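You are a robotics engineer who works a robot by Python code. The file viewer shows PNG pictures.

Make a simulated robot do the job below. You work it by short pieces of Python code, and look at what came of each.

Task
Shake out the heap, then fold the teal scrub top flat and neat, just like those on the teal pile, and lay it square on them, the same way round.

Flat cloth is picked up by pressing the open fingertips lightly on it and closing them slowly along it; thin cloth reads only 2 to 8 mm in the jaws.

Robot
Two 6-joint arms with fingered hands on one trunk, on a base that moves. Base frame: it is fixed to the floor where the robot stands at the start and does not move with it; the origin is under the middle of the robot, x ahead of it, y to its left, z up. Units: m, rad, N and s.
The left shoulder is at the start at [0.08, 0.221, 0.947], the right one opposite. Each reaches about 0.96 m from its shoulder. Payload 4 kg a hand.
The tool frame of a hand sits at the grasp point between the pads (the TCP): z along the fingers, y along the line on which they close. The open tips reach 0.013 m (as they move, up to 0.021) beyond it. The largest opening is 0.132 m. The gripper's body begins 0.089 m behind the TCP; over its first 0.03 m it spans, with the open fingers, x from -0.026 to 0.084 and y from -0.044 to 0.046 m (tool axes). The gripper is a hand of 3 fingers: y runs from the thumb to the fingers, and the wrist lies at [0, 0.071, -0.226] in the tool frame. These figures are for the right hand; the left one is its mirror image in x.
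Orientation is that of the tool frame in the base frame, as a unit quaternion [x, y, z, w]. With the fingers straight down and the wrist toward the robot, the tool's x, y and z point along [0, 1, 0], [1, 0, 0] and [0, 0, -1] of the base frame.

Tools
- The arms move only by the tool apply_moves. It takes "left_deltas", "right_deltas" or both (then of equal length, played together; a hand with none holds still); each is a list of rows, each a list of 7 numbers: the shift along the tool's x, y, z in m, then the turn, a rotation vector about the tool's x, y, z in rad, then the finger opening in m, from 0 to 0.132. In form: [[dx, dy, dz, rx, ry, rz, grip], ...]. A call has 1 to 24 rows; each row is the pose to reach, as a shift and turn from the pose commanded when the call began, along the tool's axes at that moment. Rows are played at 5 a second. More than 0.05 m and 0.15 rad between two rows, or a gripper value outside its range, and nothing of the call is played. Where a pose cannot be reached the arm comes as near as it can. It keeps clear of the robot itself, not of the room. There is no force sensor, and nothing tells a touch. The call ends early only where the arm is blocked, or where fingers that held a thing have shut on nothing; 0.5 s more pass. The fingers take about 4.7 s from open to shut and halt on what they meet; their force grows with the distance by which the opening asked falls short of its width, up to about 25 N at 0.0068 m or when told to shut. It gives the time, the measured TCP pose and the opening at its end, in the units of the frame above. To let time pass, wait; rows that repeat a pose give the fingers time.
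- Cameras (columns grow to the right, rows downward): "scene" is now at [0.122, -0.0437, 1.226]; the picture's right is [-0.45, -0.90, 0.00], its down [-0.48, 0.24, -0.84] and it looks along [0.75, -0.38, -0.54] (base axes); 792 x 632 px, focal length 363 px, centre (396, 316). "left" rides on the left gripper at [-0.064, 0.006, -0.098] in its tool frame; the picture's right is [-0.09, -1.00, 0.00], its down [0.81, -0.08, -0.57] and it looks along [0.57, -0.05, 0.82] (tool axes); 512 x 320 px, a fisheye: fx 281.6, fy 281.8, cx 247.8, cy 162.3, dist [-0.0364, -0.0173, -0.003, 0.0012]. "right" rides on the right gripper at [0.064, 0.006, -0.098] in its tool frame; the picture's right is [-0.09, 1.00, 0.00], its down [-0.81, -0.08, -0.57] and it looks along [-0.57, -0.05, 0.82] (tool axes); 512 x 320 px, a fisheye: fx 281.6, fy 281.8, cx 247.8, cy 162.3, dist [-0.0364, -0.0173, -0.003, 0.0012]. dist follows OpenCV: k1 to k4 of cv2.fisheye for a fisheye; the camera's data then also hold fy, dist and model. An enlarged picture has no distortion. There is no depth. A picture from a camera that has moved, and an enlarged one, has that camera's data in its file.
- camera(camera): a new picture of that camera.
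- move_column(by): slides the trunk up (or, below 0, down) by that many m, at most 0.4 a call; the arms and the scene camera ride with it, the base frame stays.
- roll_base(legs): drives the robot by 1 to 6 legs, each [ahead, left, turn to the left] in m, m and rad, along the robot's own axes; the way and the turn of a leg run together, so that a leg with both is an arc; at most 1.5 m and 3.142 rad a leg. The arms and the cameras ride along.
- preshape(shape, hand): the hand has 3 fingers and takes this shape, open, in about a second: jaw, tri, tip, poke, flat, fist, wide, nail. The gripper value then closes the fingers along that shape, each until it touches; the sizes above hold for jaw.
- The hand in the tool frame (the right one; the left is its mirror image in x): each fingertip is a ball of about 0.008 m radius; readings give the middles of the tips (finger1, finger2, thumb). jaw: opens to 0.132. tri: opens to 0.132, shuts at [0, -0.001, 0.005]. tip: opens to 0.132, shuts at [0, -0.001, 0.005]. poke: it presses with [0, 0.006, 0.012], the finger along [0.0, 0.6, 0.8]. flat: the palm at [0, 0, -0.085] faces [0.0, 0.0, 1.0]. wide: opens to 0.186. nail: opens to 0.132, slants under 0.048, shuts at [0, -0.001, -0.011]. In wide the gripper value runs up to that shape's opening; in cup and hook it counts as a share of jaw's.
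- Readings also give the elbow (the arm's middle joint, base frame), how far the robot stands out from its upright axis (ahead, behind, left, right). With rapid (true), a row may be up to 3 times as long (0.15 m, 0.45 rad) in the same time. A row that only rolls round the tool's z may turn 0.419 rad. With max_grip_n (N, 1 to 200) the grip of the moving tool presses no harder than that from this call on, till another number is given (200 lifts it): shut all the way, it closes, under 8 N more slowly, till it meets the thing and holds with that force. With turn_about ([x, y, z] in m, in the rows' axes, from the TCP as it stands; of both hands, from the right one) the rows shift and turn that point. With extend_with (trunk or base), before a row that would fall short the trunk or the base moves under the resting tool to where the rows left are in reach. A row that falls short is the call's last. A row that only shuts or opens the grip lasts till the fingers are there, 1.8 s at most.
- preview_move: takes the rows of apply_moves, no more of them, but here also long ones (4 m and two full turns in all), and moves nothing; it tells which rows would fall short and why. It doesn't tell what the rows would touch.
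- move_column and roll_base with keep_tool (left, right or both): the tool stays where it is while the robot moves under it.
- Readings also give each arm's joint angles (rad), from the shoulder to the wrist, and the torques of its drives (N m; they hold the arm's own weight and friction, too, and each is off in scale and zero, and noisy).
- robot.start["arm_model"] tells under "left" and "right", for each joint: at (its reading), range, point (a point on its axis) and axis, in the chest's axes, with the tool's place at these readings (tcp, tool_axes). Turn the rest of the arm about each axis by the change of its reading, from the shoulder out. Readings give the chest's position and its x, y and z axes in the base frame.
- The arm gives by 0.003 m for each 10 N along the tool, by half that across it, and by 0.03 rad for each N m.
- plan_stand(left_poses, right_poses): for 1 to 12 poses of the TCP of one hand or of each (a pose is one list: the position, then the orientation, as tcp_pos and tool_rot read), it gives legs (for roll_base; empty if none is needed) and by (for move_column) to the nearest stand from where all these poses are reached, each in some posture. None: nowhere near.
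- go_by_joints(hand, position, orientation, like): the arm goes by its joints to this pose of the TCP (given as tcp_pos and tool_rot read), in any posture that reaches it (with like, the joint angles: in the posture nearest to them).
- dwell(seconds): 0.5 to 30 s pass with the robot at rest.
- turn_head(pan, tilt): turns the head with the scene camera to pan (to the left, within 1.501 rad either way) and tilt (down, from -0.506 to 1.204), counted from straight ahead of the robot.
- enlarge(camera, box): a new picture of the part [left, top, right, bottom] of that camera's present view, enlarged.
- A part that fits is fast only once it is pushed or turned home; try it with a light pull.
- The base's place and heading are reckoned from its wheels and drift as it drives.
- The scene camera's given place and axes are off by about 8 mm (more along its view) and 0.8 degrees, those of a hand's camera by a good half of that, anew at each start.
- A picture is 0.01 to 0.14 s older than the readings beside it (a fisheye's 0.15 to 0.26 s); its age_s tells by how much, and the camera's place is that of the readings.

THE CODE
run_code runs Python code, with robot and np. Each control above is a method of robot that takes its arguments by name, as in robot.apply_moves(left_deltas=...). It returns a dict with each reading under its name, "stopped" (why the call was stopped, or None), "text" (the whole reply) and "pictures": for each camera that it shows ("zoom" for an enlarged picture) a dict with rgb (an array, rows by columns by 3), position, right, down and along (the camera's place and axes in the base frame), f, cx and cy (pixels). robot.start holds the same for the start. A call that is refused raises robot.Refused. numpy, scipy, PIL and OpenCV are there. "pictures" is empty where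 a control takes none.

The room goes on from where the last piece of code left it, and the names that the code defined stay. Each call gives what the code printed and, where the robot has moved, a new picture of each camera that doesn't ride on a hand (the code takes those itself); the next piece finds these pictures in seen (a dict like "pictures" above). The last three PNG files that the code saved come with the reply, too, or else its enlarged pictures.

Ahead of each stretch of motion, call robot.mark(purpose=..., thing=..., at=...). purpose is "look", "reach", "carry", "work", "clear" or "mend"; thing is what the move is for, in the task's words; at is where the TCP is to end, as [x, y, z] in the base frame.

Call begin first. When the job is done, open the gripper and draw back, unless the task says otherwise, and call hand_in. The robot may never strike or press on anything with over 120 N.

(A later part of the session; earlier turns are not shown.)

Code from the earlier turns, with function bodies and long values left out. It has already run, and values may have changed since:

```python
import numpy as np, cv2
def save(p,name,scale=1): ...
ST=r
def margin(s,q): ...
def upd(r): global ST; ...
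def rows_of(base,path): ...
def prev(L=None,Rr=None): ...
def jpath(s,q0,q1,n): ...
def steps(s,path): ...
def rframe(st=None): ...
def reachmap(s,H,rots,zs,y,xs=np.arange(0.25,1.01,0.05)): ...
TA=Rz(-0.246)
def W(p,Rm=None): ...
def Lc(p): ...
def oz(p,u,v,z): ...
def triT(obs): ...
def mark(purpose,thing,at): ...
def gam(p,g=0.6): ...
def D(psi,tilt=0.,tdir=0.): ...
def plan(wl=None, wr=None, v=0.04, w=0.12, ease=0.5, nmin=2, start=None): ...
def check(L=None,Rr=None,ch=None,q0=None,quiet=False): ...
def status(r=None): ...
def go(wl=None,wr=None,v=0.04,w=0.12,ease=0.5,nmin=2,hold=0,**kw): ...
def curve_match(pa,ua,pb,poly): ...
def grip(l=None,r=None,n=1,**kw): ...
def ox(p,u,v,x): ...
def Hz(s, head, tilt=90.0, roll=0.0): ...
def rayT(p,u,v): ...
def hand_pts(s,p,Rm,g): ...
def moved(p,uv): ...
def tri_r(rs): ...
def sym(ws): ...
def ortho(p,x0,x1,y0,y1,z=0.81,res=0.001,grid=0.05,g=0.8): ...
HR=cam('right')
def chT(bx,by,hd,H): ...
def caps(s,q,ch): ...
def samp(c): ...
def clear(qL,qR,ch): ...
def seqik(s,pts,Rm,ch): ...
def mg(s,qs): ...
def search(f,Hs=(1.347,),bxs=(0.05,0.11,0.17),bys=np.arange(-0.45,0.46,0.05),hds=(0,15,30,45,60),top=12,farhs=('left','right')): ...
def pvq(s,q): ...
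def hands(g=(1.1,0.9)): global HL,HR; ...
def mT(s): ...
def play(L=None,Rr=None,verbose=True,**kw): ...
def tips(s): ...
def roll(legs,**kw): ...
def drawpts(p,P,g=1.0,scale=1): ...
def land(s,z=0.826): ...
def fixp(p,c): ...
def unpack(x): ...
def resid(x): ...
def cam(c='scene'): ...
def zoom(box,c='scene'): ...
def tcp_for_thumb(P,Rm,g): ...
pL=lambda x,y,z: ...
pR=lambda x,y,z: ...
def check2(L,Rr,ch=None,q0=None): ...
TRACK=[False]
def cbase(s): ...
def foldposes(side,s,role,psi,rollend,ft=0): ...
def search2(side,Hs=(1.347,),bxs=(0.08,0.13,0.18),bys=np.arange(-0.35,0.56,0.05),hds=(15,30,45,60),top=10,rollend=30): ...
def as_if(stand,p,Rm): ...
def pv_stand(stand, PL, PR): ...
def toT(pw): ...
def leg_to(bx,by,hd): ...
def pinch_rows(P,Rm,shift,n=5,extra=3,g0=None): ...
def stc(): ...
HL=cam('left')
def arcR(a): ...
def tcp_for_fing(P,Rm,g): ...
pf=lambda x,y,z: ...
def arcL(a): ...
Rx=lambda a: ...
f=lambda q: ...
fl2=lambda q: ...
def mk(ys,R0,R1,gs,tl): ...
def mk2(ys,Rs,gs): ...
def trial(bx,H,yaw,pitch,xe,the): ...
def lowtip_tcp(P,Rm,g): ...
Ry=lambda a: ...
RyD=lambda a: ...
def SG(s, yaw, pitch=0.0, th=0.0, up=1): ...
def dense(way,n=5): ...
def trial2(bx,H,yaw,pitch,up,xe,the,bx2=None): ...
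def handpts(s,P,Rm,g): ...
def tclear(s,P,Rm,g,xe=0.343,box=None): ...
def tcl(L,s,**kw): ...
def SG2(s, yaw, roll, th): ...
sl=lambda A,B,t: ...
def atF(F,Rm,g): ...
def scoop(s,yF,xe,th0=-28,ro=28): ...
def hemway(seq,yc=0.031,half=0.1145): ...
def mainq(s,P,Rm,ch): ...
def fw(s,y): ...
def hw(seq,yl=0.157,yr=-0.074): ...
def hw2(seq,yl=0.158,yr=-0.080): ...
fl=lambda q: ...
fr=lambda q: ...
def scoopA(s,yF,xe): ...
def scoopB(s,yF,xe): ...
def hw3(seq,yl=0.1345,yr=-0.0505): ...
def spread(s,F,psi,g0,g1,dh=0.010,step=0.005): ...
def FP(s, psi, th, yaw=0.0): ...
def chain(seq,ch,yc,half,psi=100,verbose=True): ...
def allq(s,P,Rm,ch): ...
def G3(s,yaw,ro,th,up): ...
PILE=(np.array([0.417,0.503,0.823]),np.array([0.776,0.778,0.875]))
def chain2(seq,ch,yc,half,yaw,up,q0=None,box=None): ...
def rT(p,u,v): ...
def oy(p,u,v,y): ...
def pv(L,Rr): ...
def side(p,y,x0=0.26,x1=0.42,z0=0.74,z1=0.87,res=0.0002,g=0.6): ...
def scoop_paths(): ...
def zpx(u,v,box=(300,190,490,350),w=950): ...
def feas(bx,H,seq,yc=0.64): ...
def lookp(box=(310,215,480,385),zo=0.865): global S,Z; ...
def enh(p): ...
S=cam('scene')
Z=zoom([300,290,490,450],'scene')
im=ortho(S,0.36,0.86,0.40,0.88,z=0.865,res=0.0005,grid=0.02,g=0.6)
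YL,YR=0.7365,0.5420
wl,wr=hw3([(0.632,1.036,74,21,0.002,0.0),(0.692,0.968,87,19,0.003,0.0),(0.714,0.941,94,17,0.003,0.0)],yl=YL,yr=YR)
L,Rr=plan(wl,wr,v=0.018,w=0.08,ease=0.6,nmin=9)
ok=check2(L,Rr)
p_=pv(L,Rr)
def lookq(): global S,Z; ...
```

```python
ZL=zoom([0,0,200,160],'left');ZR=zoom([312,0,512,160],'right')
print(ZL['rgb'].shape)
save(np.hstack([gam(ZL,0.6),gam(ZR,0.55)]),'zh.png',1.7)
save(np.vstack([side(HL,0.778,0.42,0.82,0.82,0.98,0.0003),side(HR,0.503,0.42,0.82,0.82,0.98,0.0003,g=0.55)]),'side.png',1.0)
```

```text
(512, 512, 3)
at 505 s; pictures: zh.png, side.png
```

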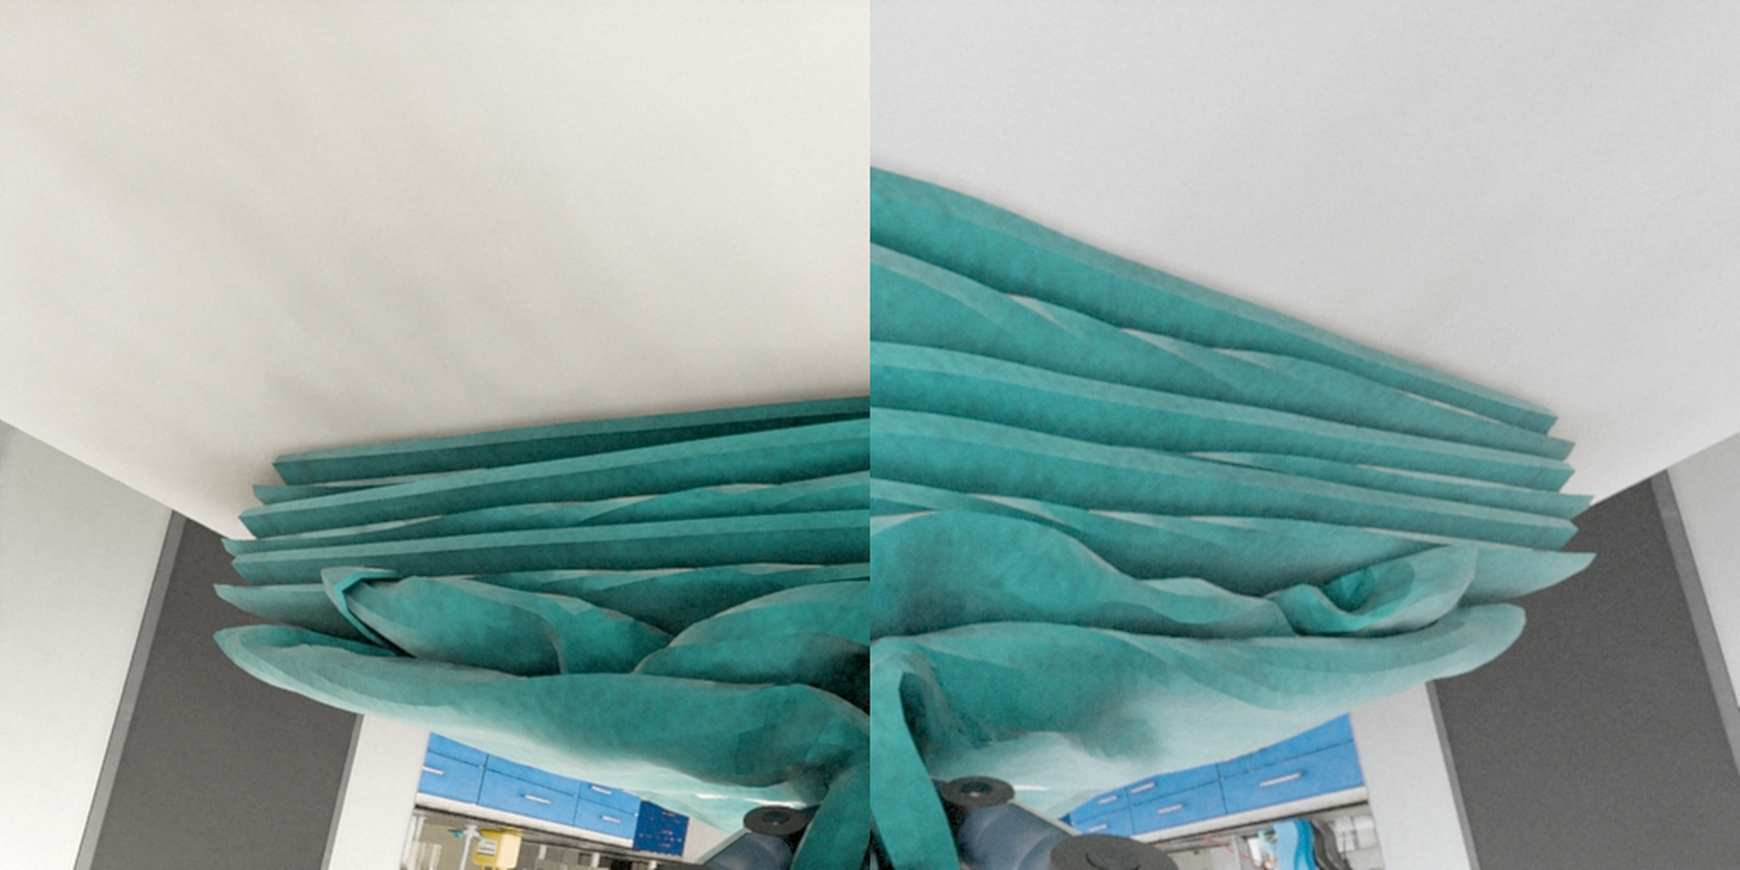

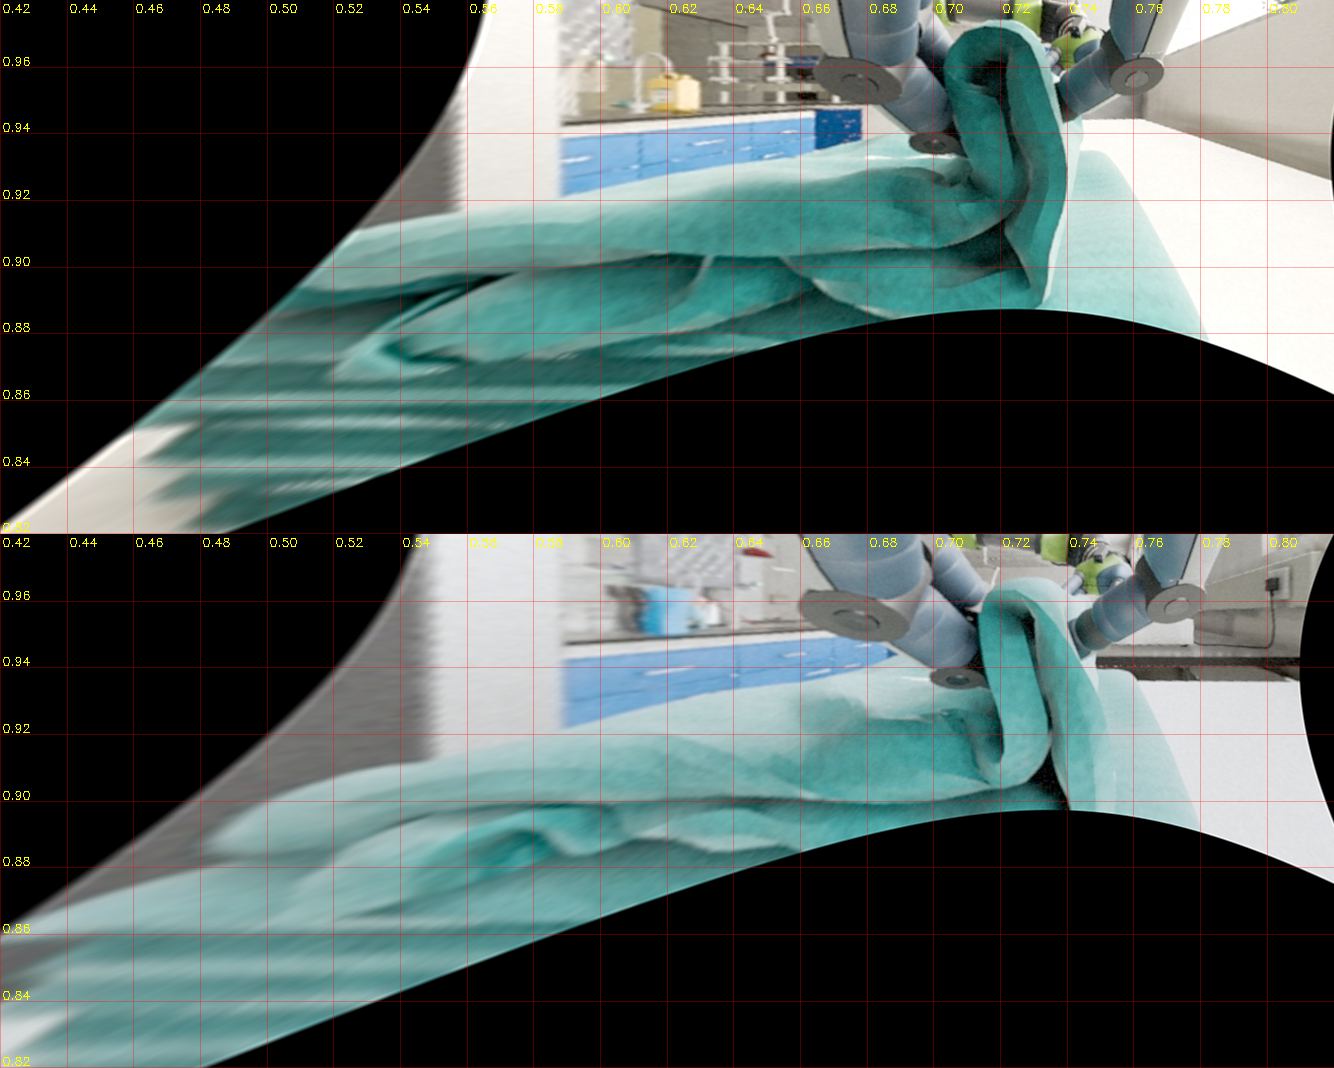

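```python
ZL=zoom([40,0,440,30],'left');ZR=zoom([72,0,472,30],'right')
print(ZL['rgb'].shape,ZL['f'],ZL['along']@TA)
save(np.hstack([gam(ZL,0.65),gam(ZR,0.6)]),'zh.png',1.7)
save(np.vstack([side(ZL,0.778,0.42,0.82,0.82,0.98,0.0003),side(ZR,0.503,0.42,0.82,0.82,0.98,0.0003,g=0.55)]),'side.png',1.0)
```

```text
(512, 512, 3) 228.7 [-0.2408 -0.9679 -0.0715]
at 505 s; pictures: zh.png, side.png
```

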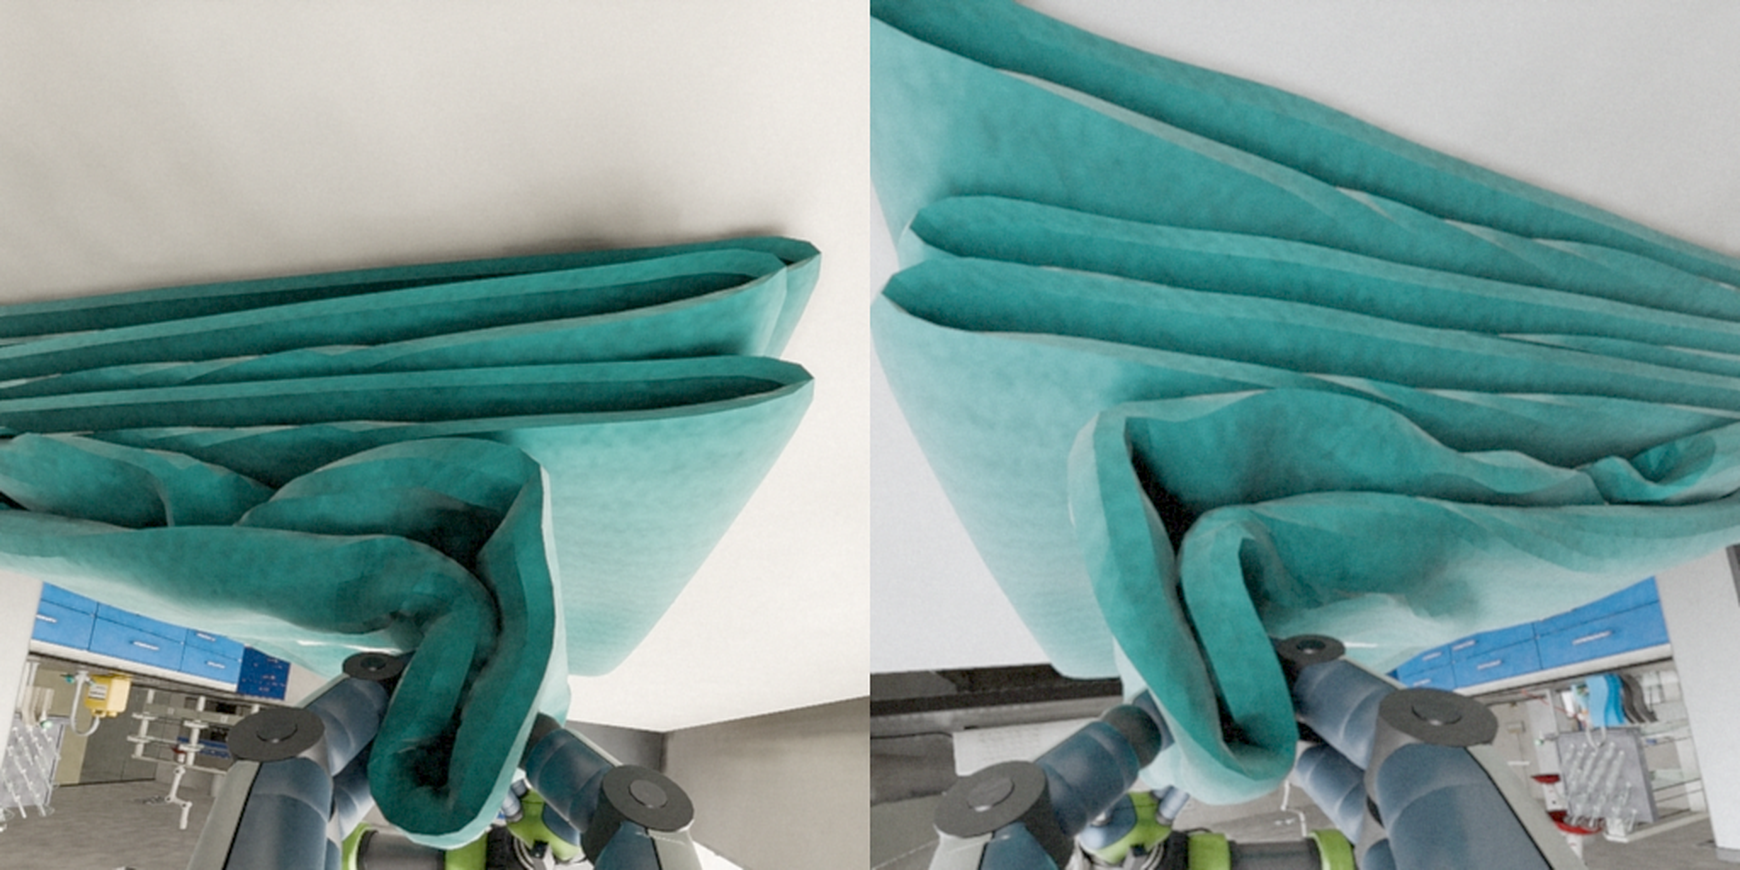

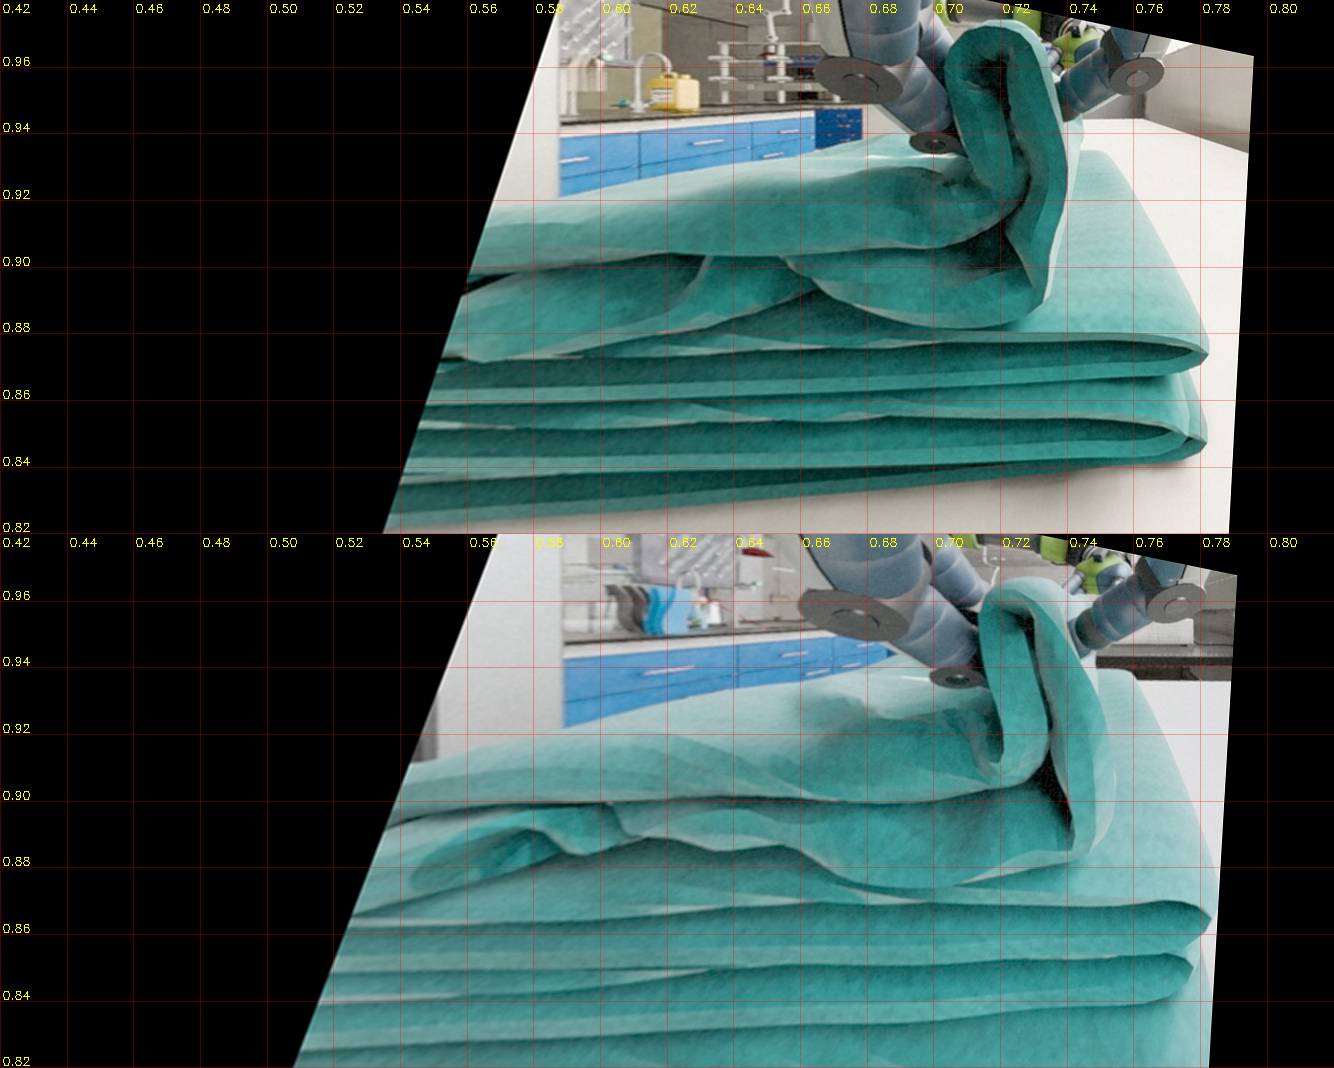

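```python
mark('mend','teal scrub top: lift it and land it again, the hem had landed too far',[0.34,0.736,1.2])
YL,YR=0.7365,0.5420
wl,wr=hw3([(0.69,0.972,86,19,0.002,0.0),(0.632,1.048,73,21,0.001,0.001),(0.565,1.135,60,22,0.0,0.003),(0.535,1.20,52,22,0.0,0.004),(0.535,1.228,48,22,0.0,0.004)],yl=YL,yr=YR)
L,Rr=plan(wl,wr,v=0.026,w=0.09,ease=0.6,nmin=9)
ok=check2(L,Rr);p_=pv(L,Rr);print(ok,p_,len(L))
def sides(x0=0.3,x1=0.8,z0=0.8,z1=1.28,res=0.0006,yl=0.778,yr=0.503,bl=(0,0,512,8),br=(0,0,512,8)):
    global ZL,ZR
    ZL=zoom(list(bl),'left');ZR=zoom(list(br),'right')
    save(np.hstack([gam(ZL,0.65),gam(ZR,0.6)]),'zh.png',1.6)
    save(np.hstack([side(ZL,yl,x0,x1,z0,z1,res,g=0.65),side(ZR,yr,x0,x1,z0,z1,res,g=0.6)]),'side.png',1.0)
```

```text
left rows 15 bad [] margin 0.04 maxdq 0.14 elbow z 1.13 q [ 0.35 -0.21  0.    2.52  1.27 -1.42  2.77]
right rows 15 bad [] margin 0.02 maxdq 0.14 elbow z 1.13 q [ 0.2  -0.22  0.    2.55  1.17 -1.32  2.82]
  clearance arms/trunk [ 0.1366 -0.0009]
True ['every row is in reach'] 15
at 505 s; pictures: scene
```

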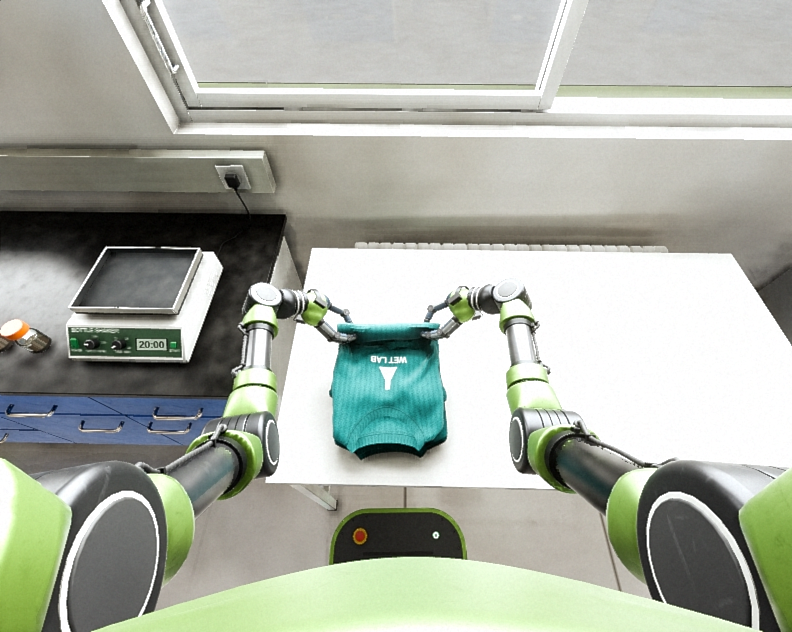

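```python
wl,wr=hw3([(0.69,0.972,86,19,0.002,0.0),(0.632,1.048,73,21,0.001,0.001),(0.568,1.135,60,22,0.0,0.003),(0.55,1.20,52,22,0.0,0.004),(0.55,1.228,49,22,0.0,0.004)],yl=YL,yr=YR)
L,Rr=plan(wl,wr,v=0.026,w=0.09,ease=0.7,nmin=9)
ok=check2(L,Rr);print(ok)
if ok:
    play(L,Rr);S=cam('scene');sides()
```

```text
left rows 15 bad [] margin 0.08 maxdq 0.14 elbow z 1.13 q [ 0.33 -0.16  0.    2.49  1.25 -1.41  2.8 ]
right rows 15 bad [] margin 0.06 maxdq 0.14 elbow z 1.14 q [ 0.18 -0.17  0.    2.51  1.15 -1.33  2.85]
  clearance arms/trunk [0.1366 0.0045]
True
t 508.8 stopped None base [0.1346 0.6242] -0.007 chest z 1.507
  left [0.5501 0.736  1.2277] w 0.0 q [0.323, -0.161, 0.0, 2.491, 1.237, -1.419, 2.812]
  right [0.5499 0.5414 1.2322] w 0.0004 q [0.188, -0.173, 0.0, 2.512, 1.147, -1.333, 2.861]
  off left [ 0.0001 -0.0005 -0.0003] low [1.2035 1.2152 1.2216]
  off right [-0.0001 -0.0006  0.0002] low [1.2113 1.2205 1.2294]
at 509 s; pictures: scene, zh.png, side.png
```

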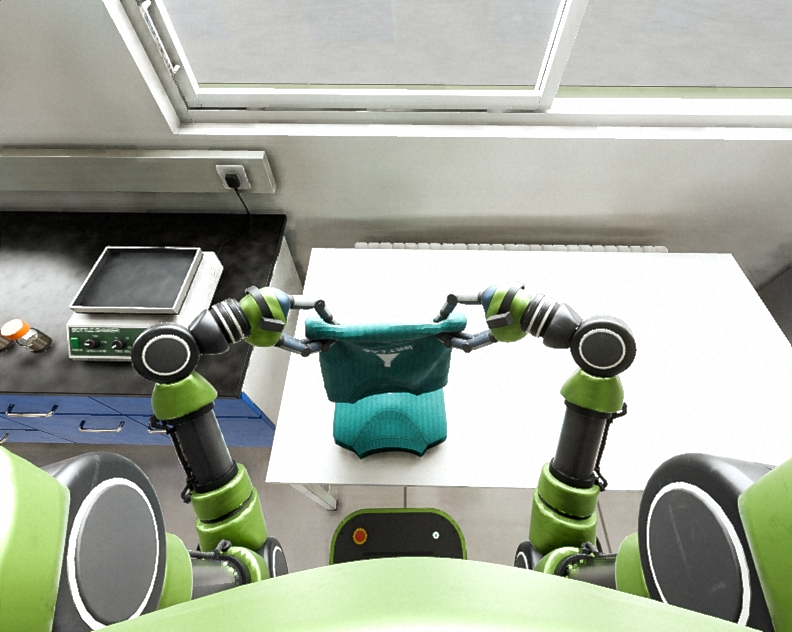

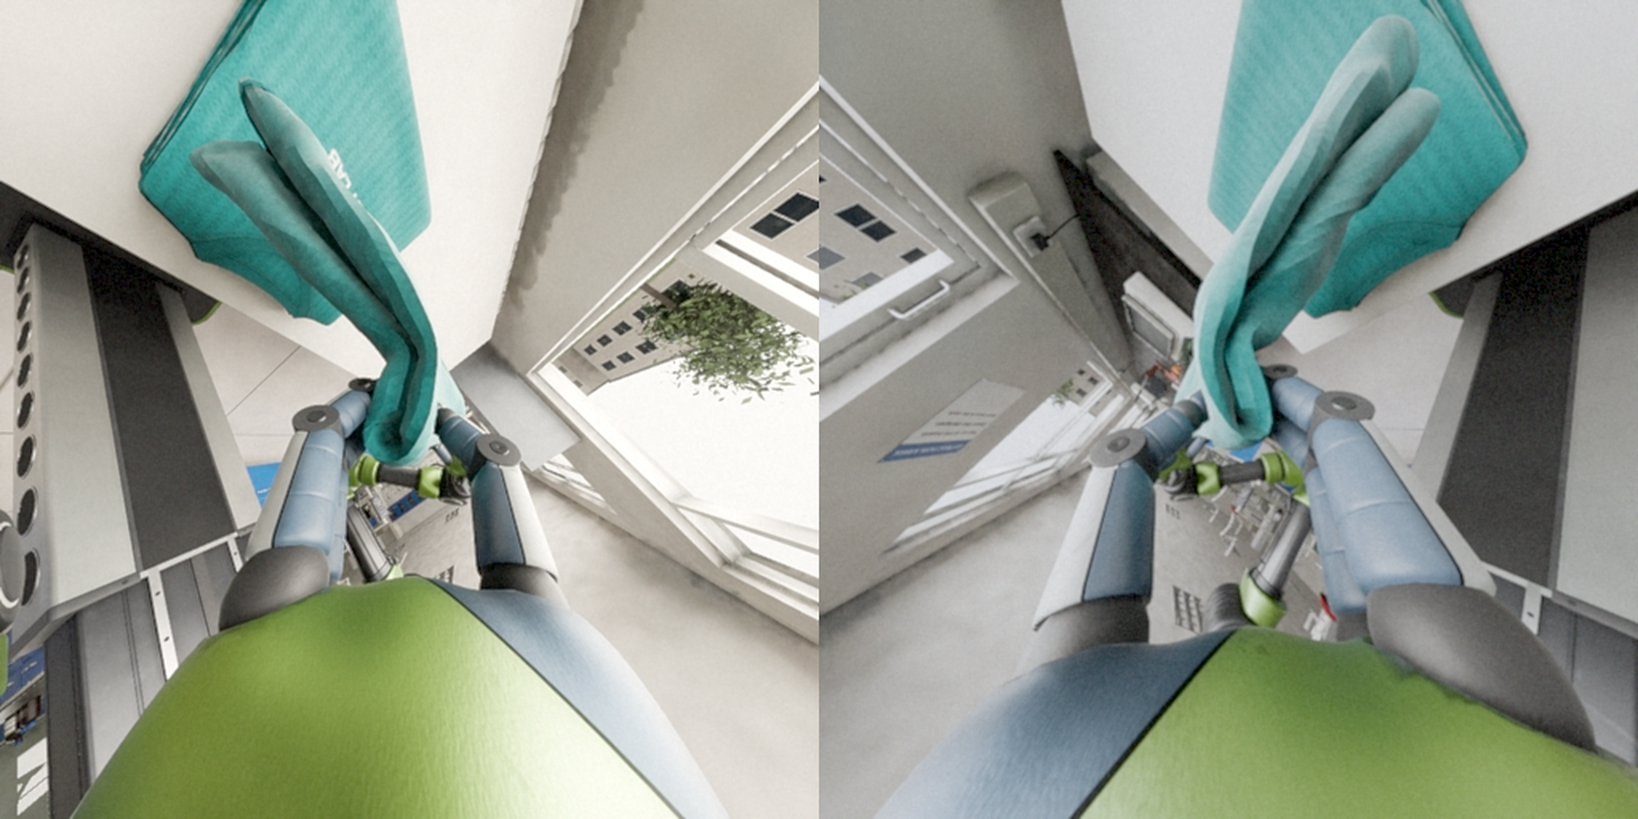

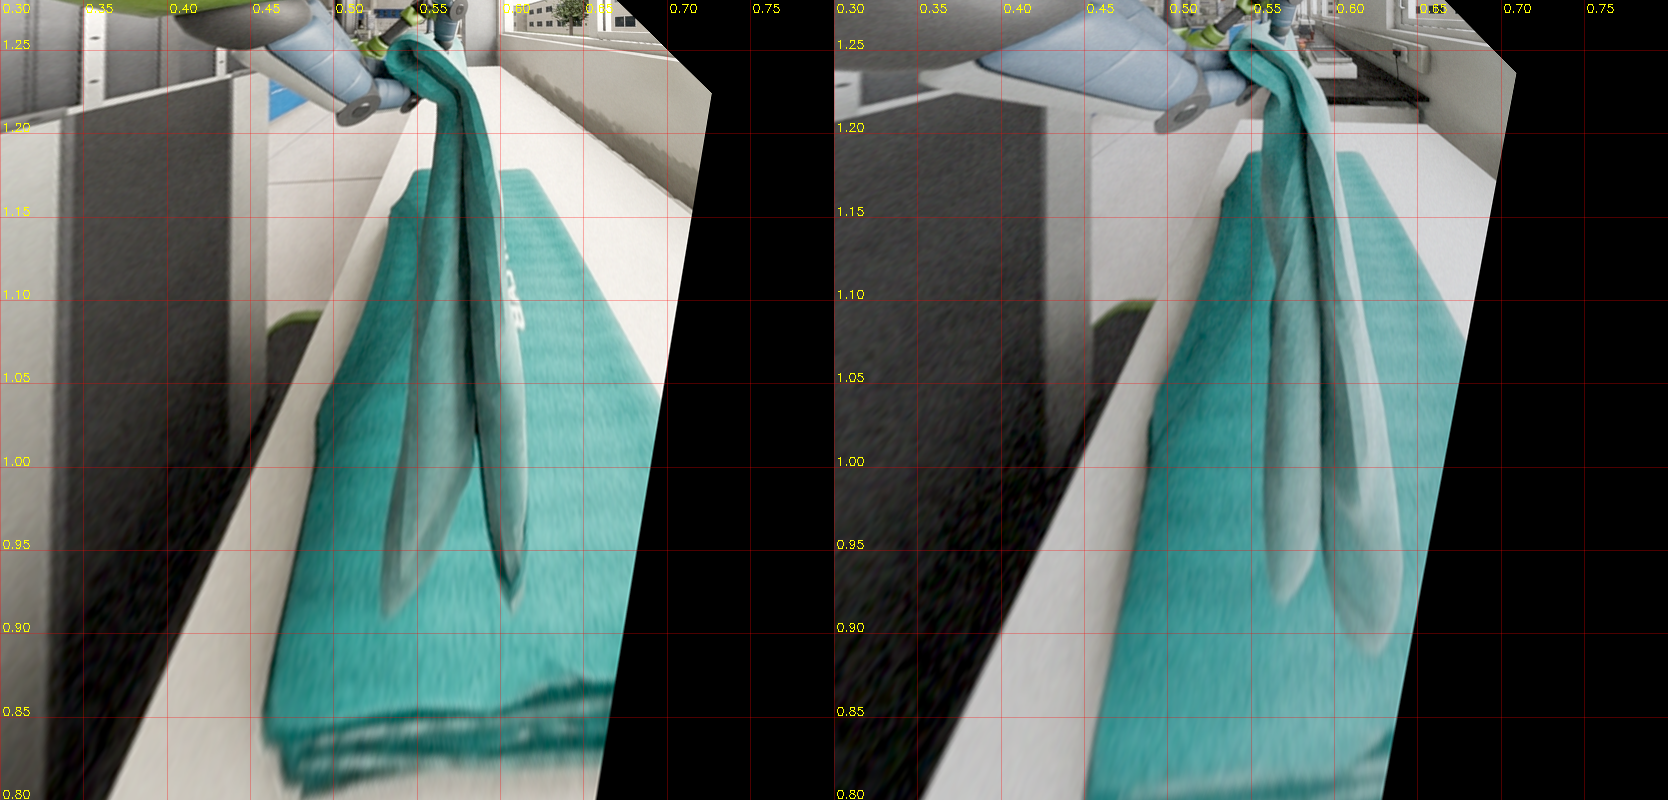

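```python
roll([leg_to(-0.085,0.63,0)])
S=cam('scene');sides(0.2,0.6,0.8,1.28)
im=ortho(S,0.30,0.84,0.42,0.86,z=0.875,res=0.0006,grid=0.02,g=0.7);save(im,'o.png',1.0)
```

```text
t 511.9 stopped None base [-0.0945  0.633 ] 0.009 chest z 1.507
  left [0.321  0.7454 1.2283] w 0.0 q [0.323, -0.162, 0.0, 2.491, 1.237, -1.417, 2.81]
  right [0.3229 0.5505 1.2325] w 0.0004 q [0.19, -0.175, 0.0, 2.51, 1.15, -1.333, 2.857]
at 512 s; pictures: scene, zh.png, side.png, o.png
```

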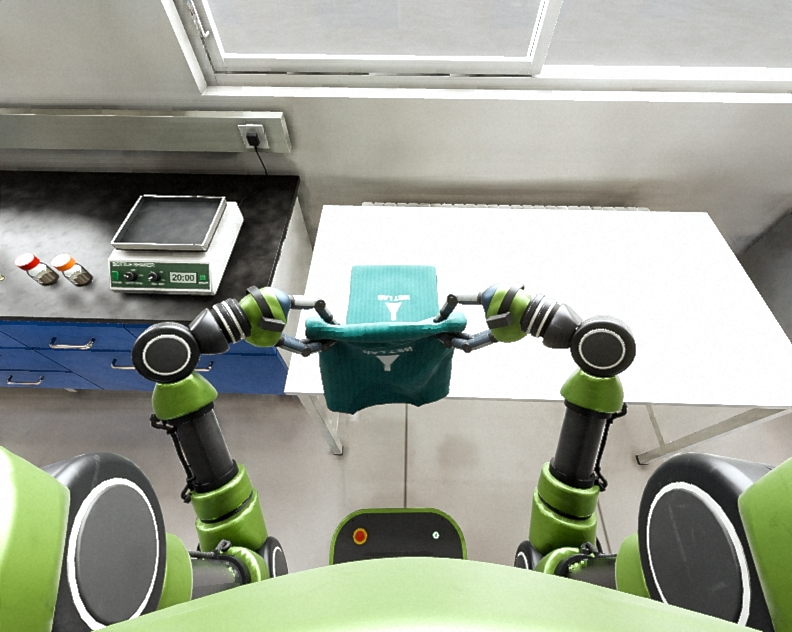

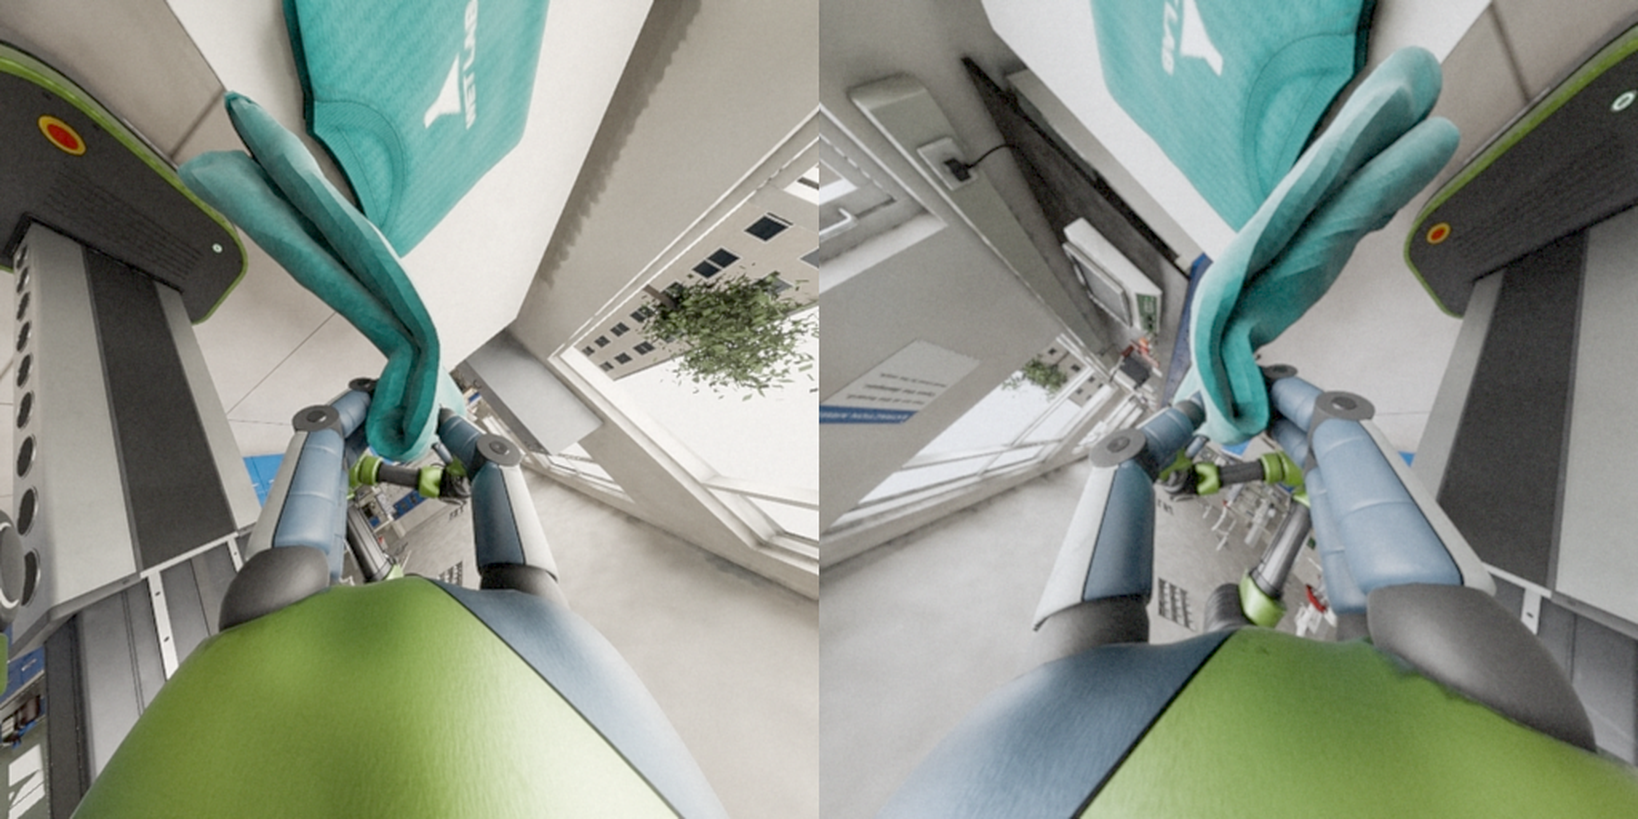

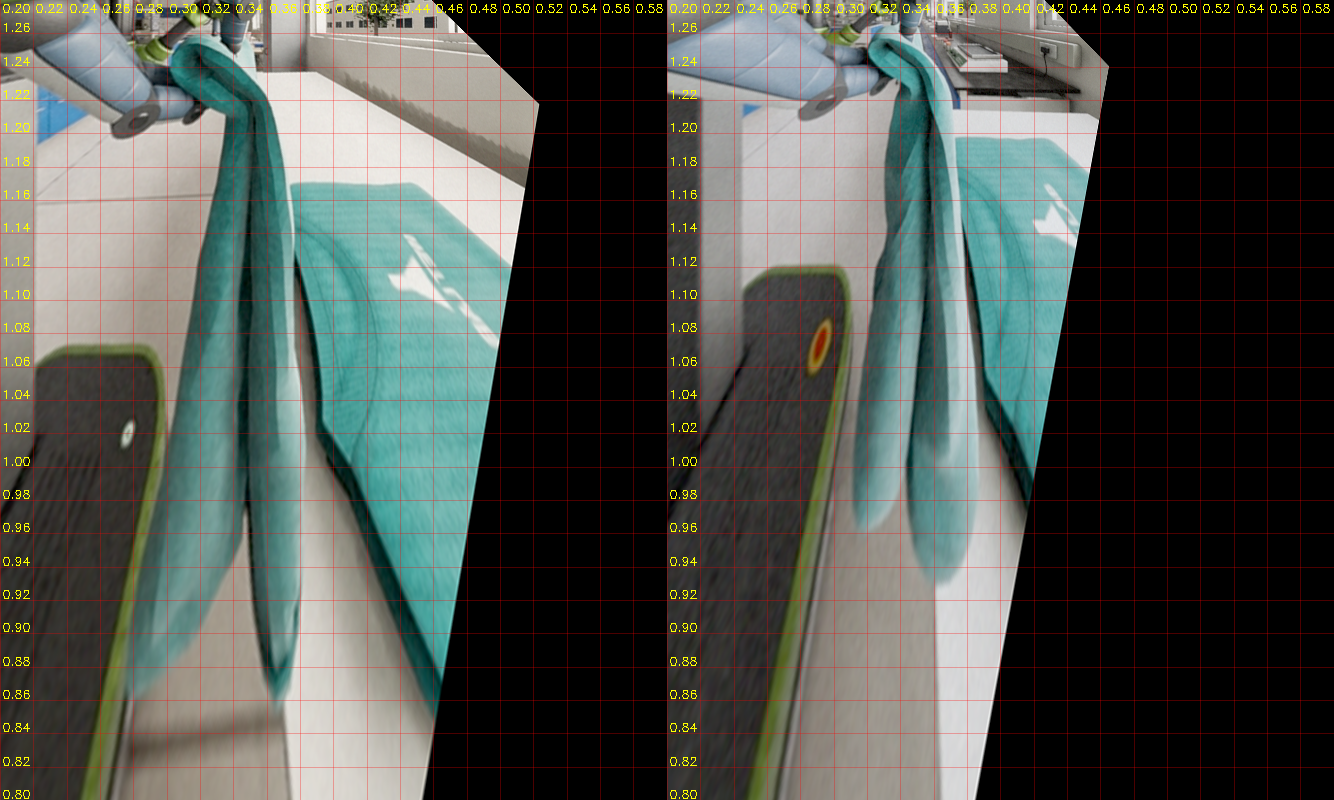

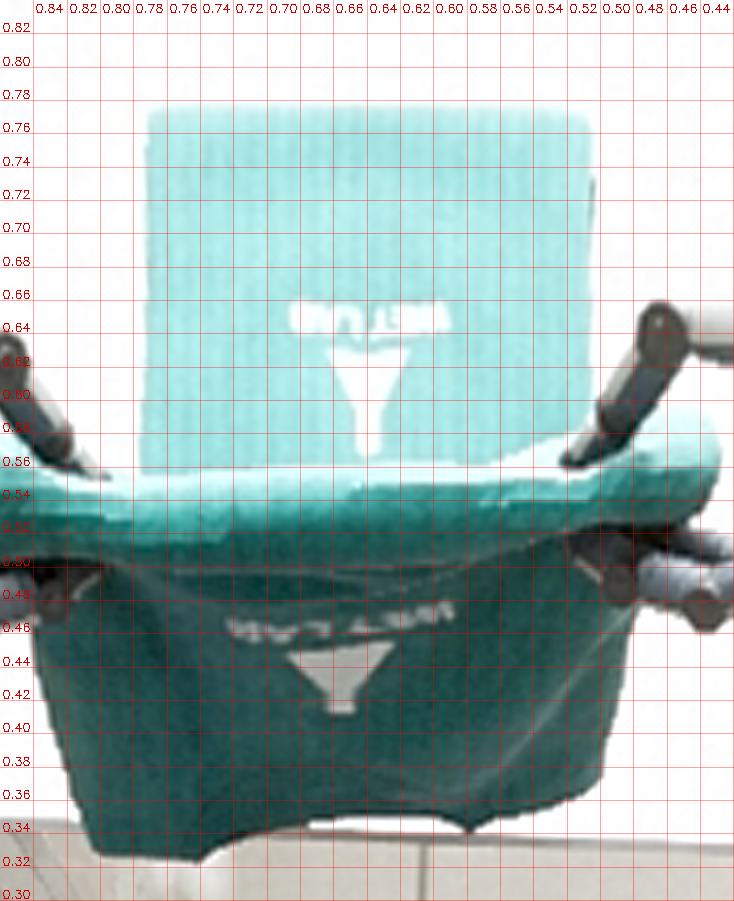

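```python
mark('carry','teal scrub top: lay it on the pile, collar and hem trailing together',[0.745,0.735,0.915])
YL,YR=0.7325,0.5380
wl,wr=hw3([(0.322,1.165,55,22,0.0,0.007),(0.345,1.128,60,22,0.0,0.007),(0.40,1.122,62,22,0.0,0.005),(0.455,1.116,63,22,0.0,0.003)],yl=YL,yr=YR)
L,Rr=plan(wl,wr,v=0.014,w=0.07,ease=0.7,nmin=9)
ok=check2(L,Rr);p_=pv(L,Rr);print(ok,p_,len(L))
def lookr(box=(310,270,475,420),x0=0.3,x1=0.66,z1=1.16):
    global S,Z
    S=cam('scene');Z=zoom(list(box),'scene')
    im=ortho(Z,0.34,0.70,0.44,0.84,z=0.875,res=0.0004,grid=0.02,g=0.6)
    sides(x0,x1,0.8,z1,0.0005);save(im,'o.png',1.0)
if ok and p_==['every row is in reach']:
    play(L,Rr);lookr()
```

```text
left rows 18 bad [] margin 0.09 maxdq 0.05 elbow z 9.00 q [ 0.16  0.12  0.    1.86  1.13 -1.29  2.75]
right rows 18 bad [] margin 0.07 maxdq 0.05 elbow z 9.00 q [ 0.14  0.11  0.    1.88  1.11 -1.27  2.77]
  clearance arms/trunk [0.1366 0.0041]
True ['every row is in reach'] 18
t 517.3 stopped None base [-0.0944  0.633 ] 0.009 chest z 1.507
  left [0.4568 0.7318 1.1148] w 0.0 q [0.166, 0.115, 0.0, 1.878, 1.127, -1.297, 2.756]
  right [0.456  0.5386 1.1176] w 0.0 q [0.147, 0.105, 0.0, 1.899, 1.11, -1.278, 2.78]
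  off left [ 0.0018 -0.0007 -0.0012] low [1.0907 1.106  1.1069]
  off right [ 0.001   0.0006 -0.0014] low [1.096  1.1092 1.1126]
at 517 s; pictures: scene, zh.png, side.png, o.png
```

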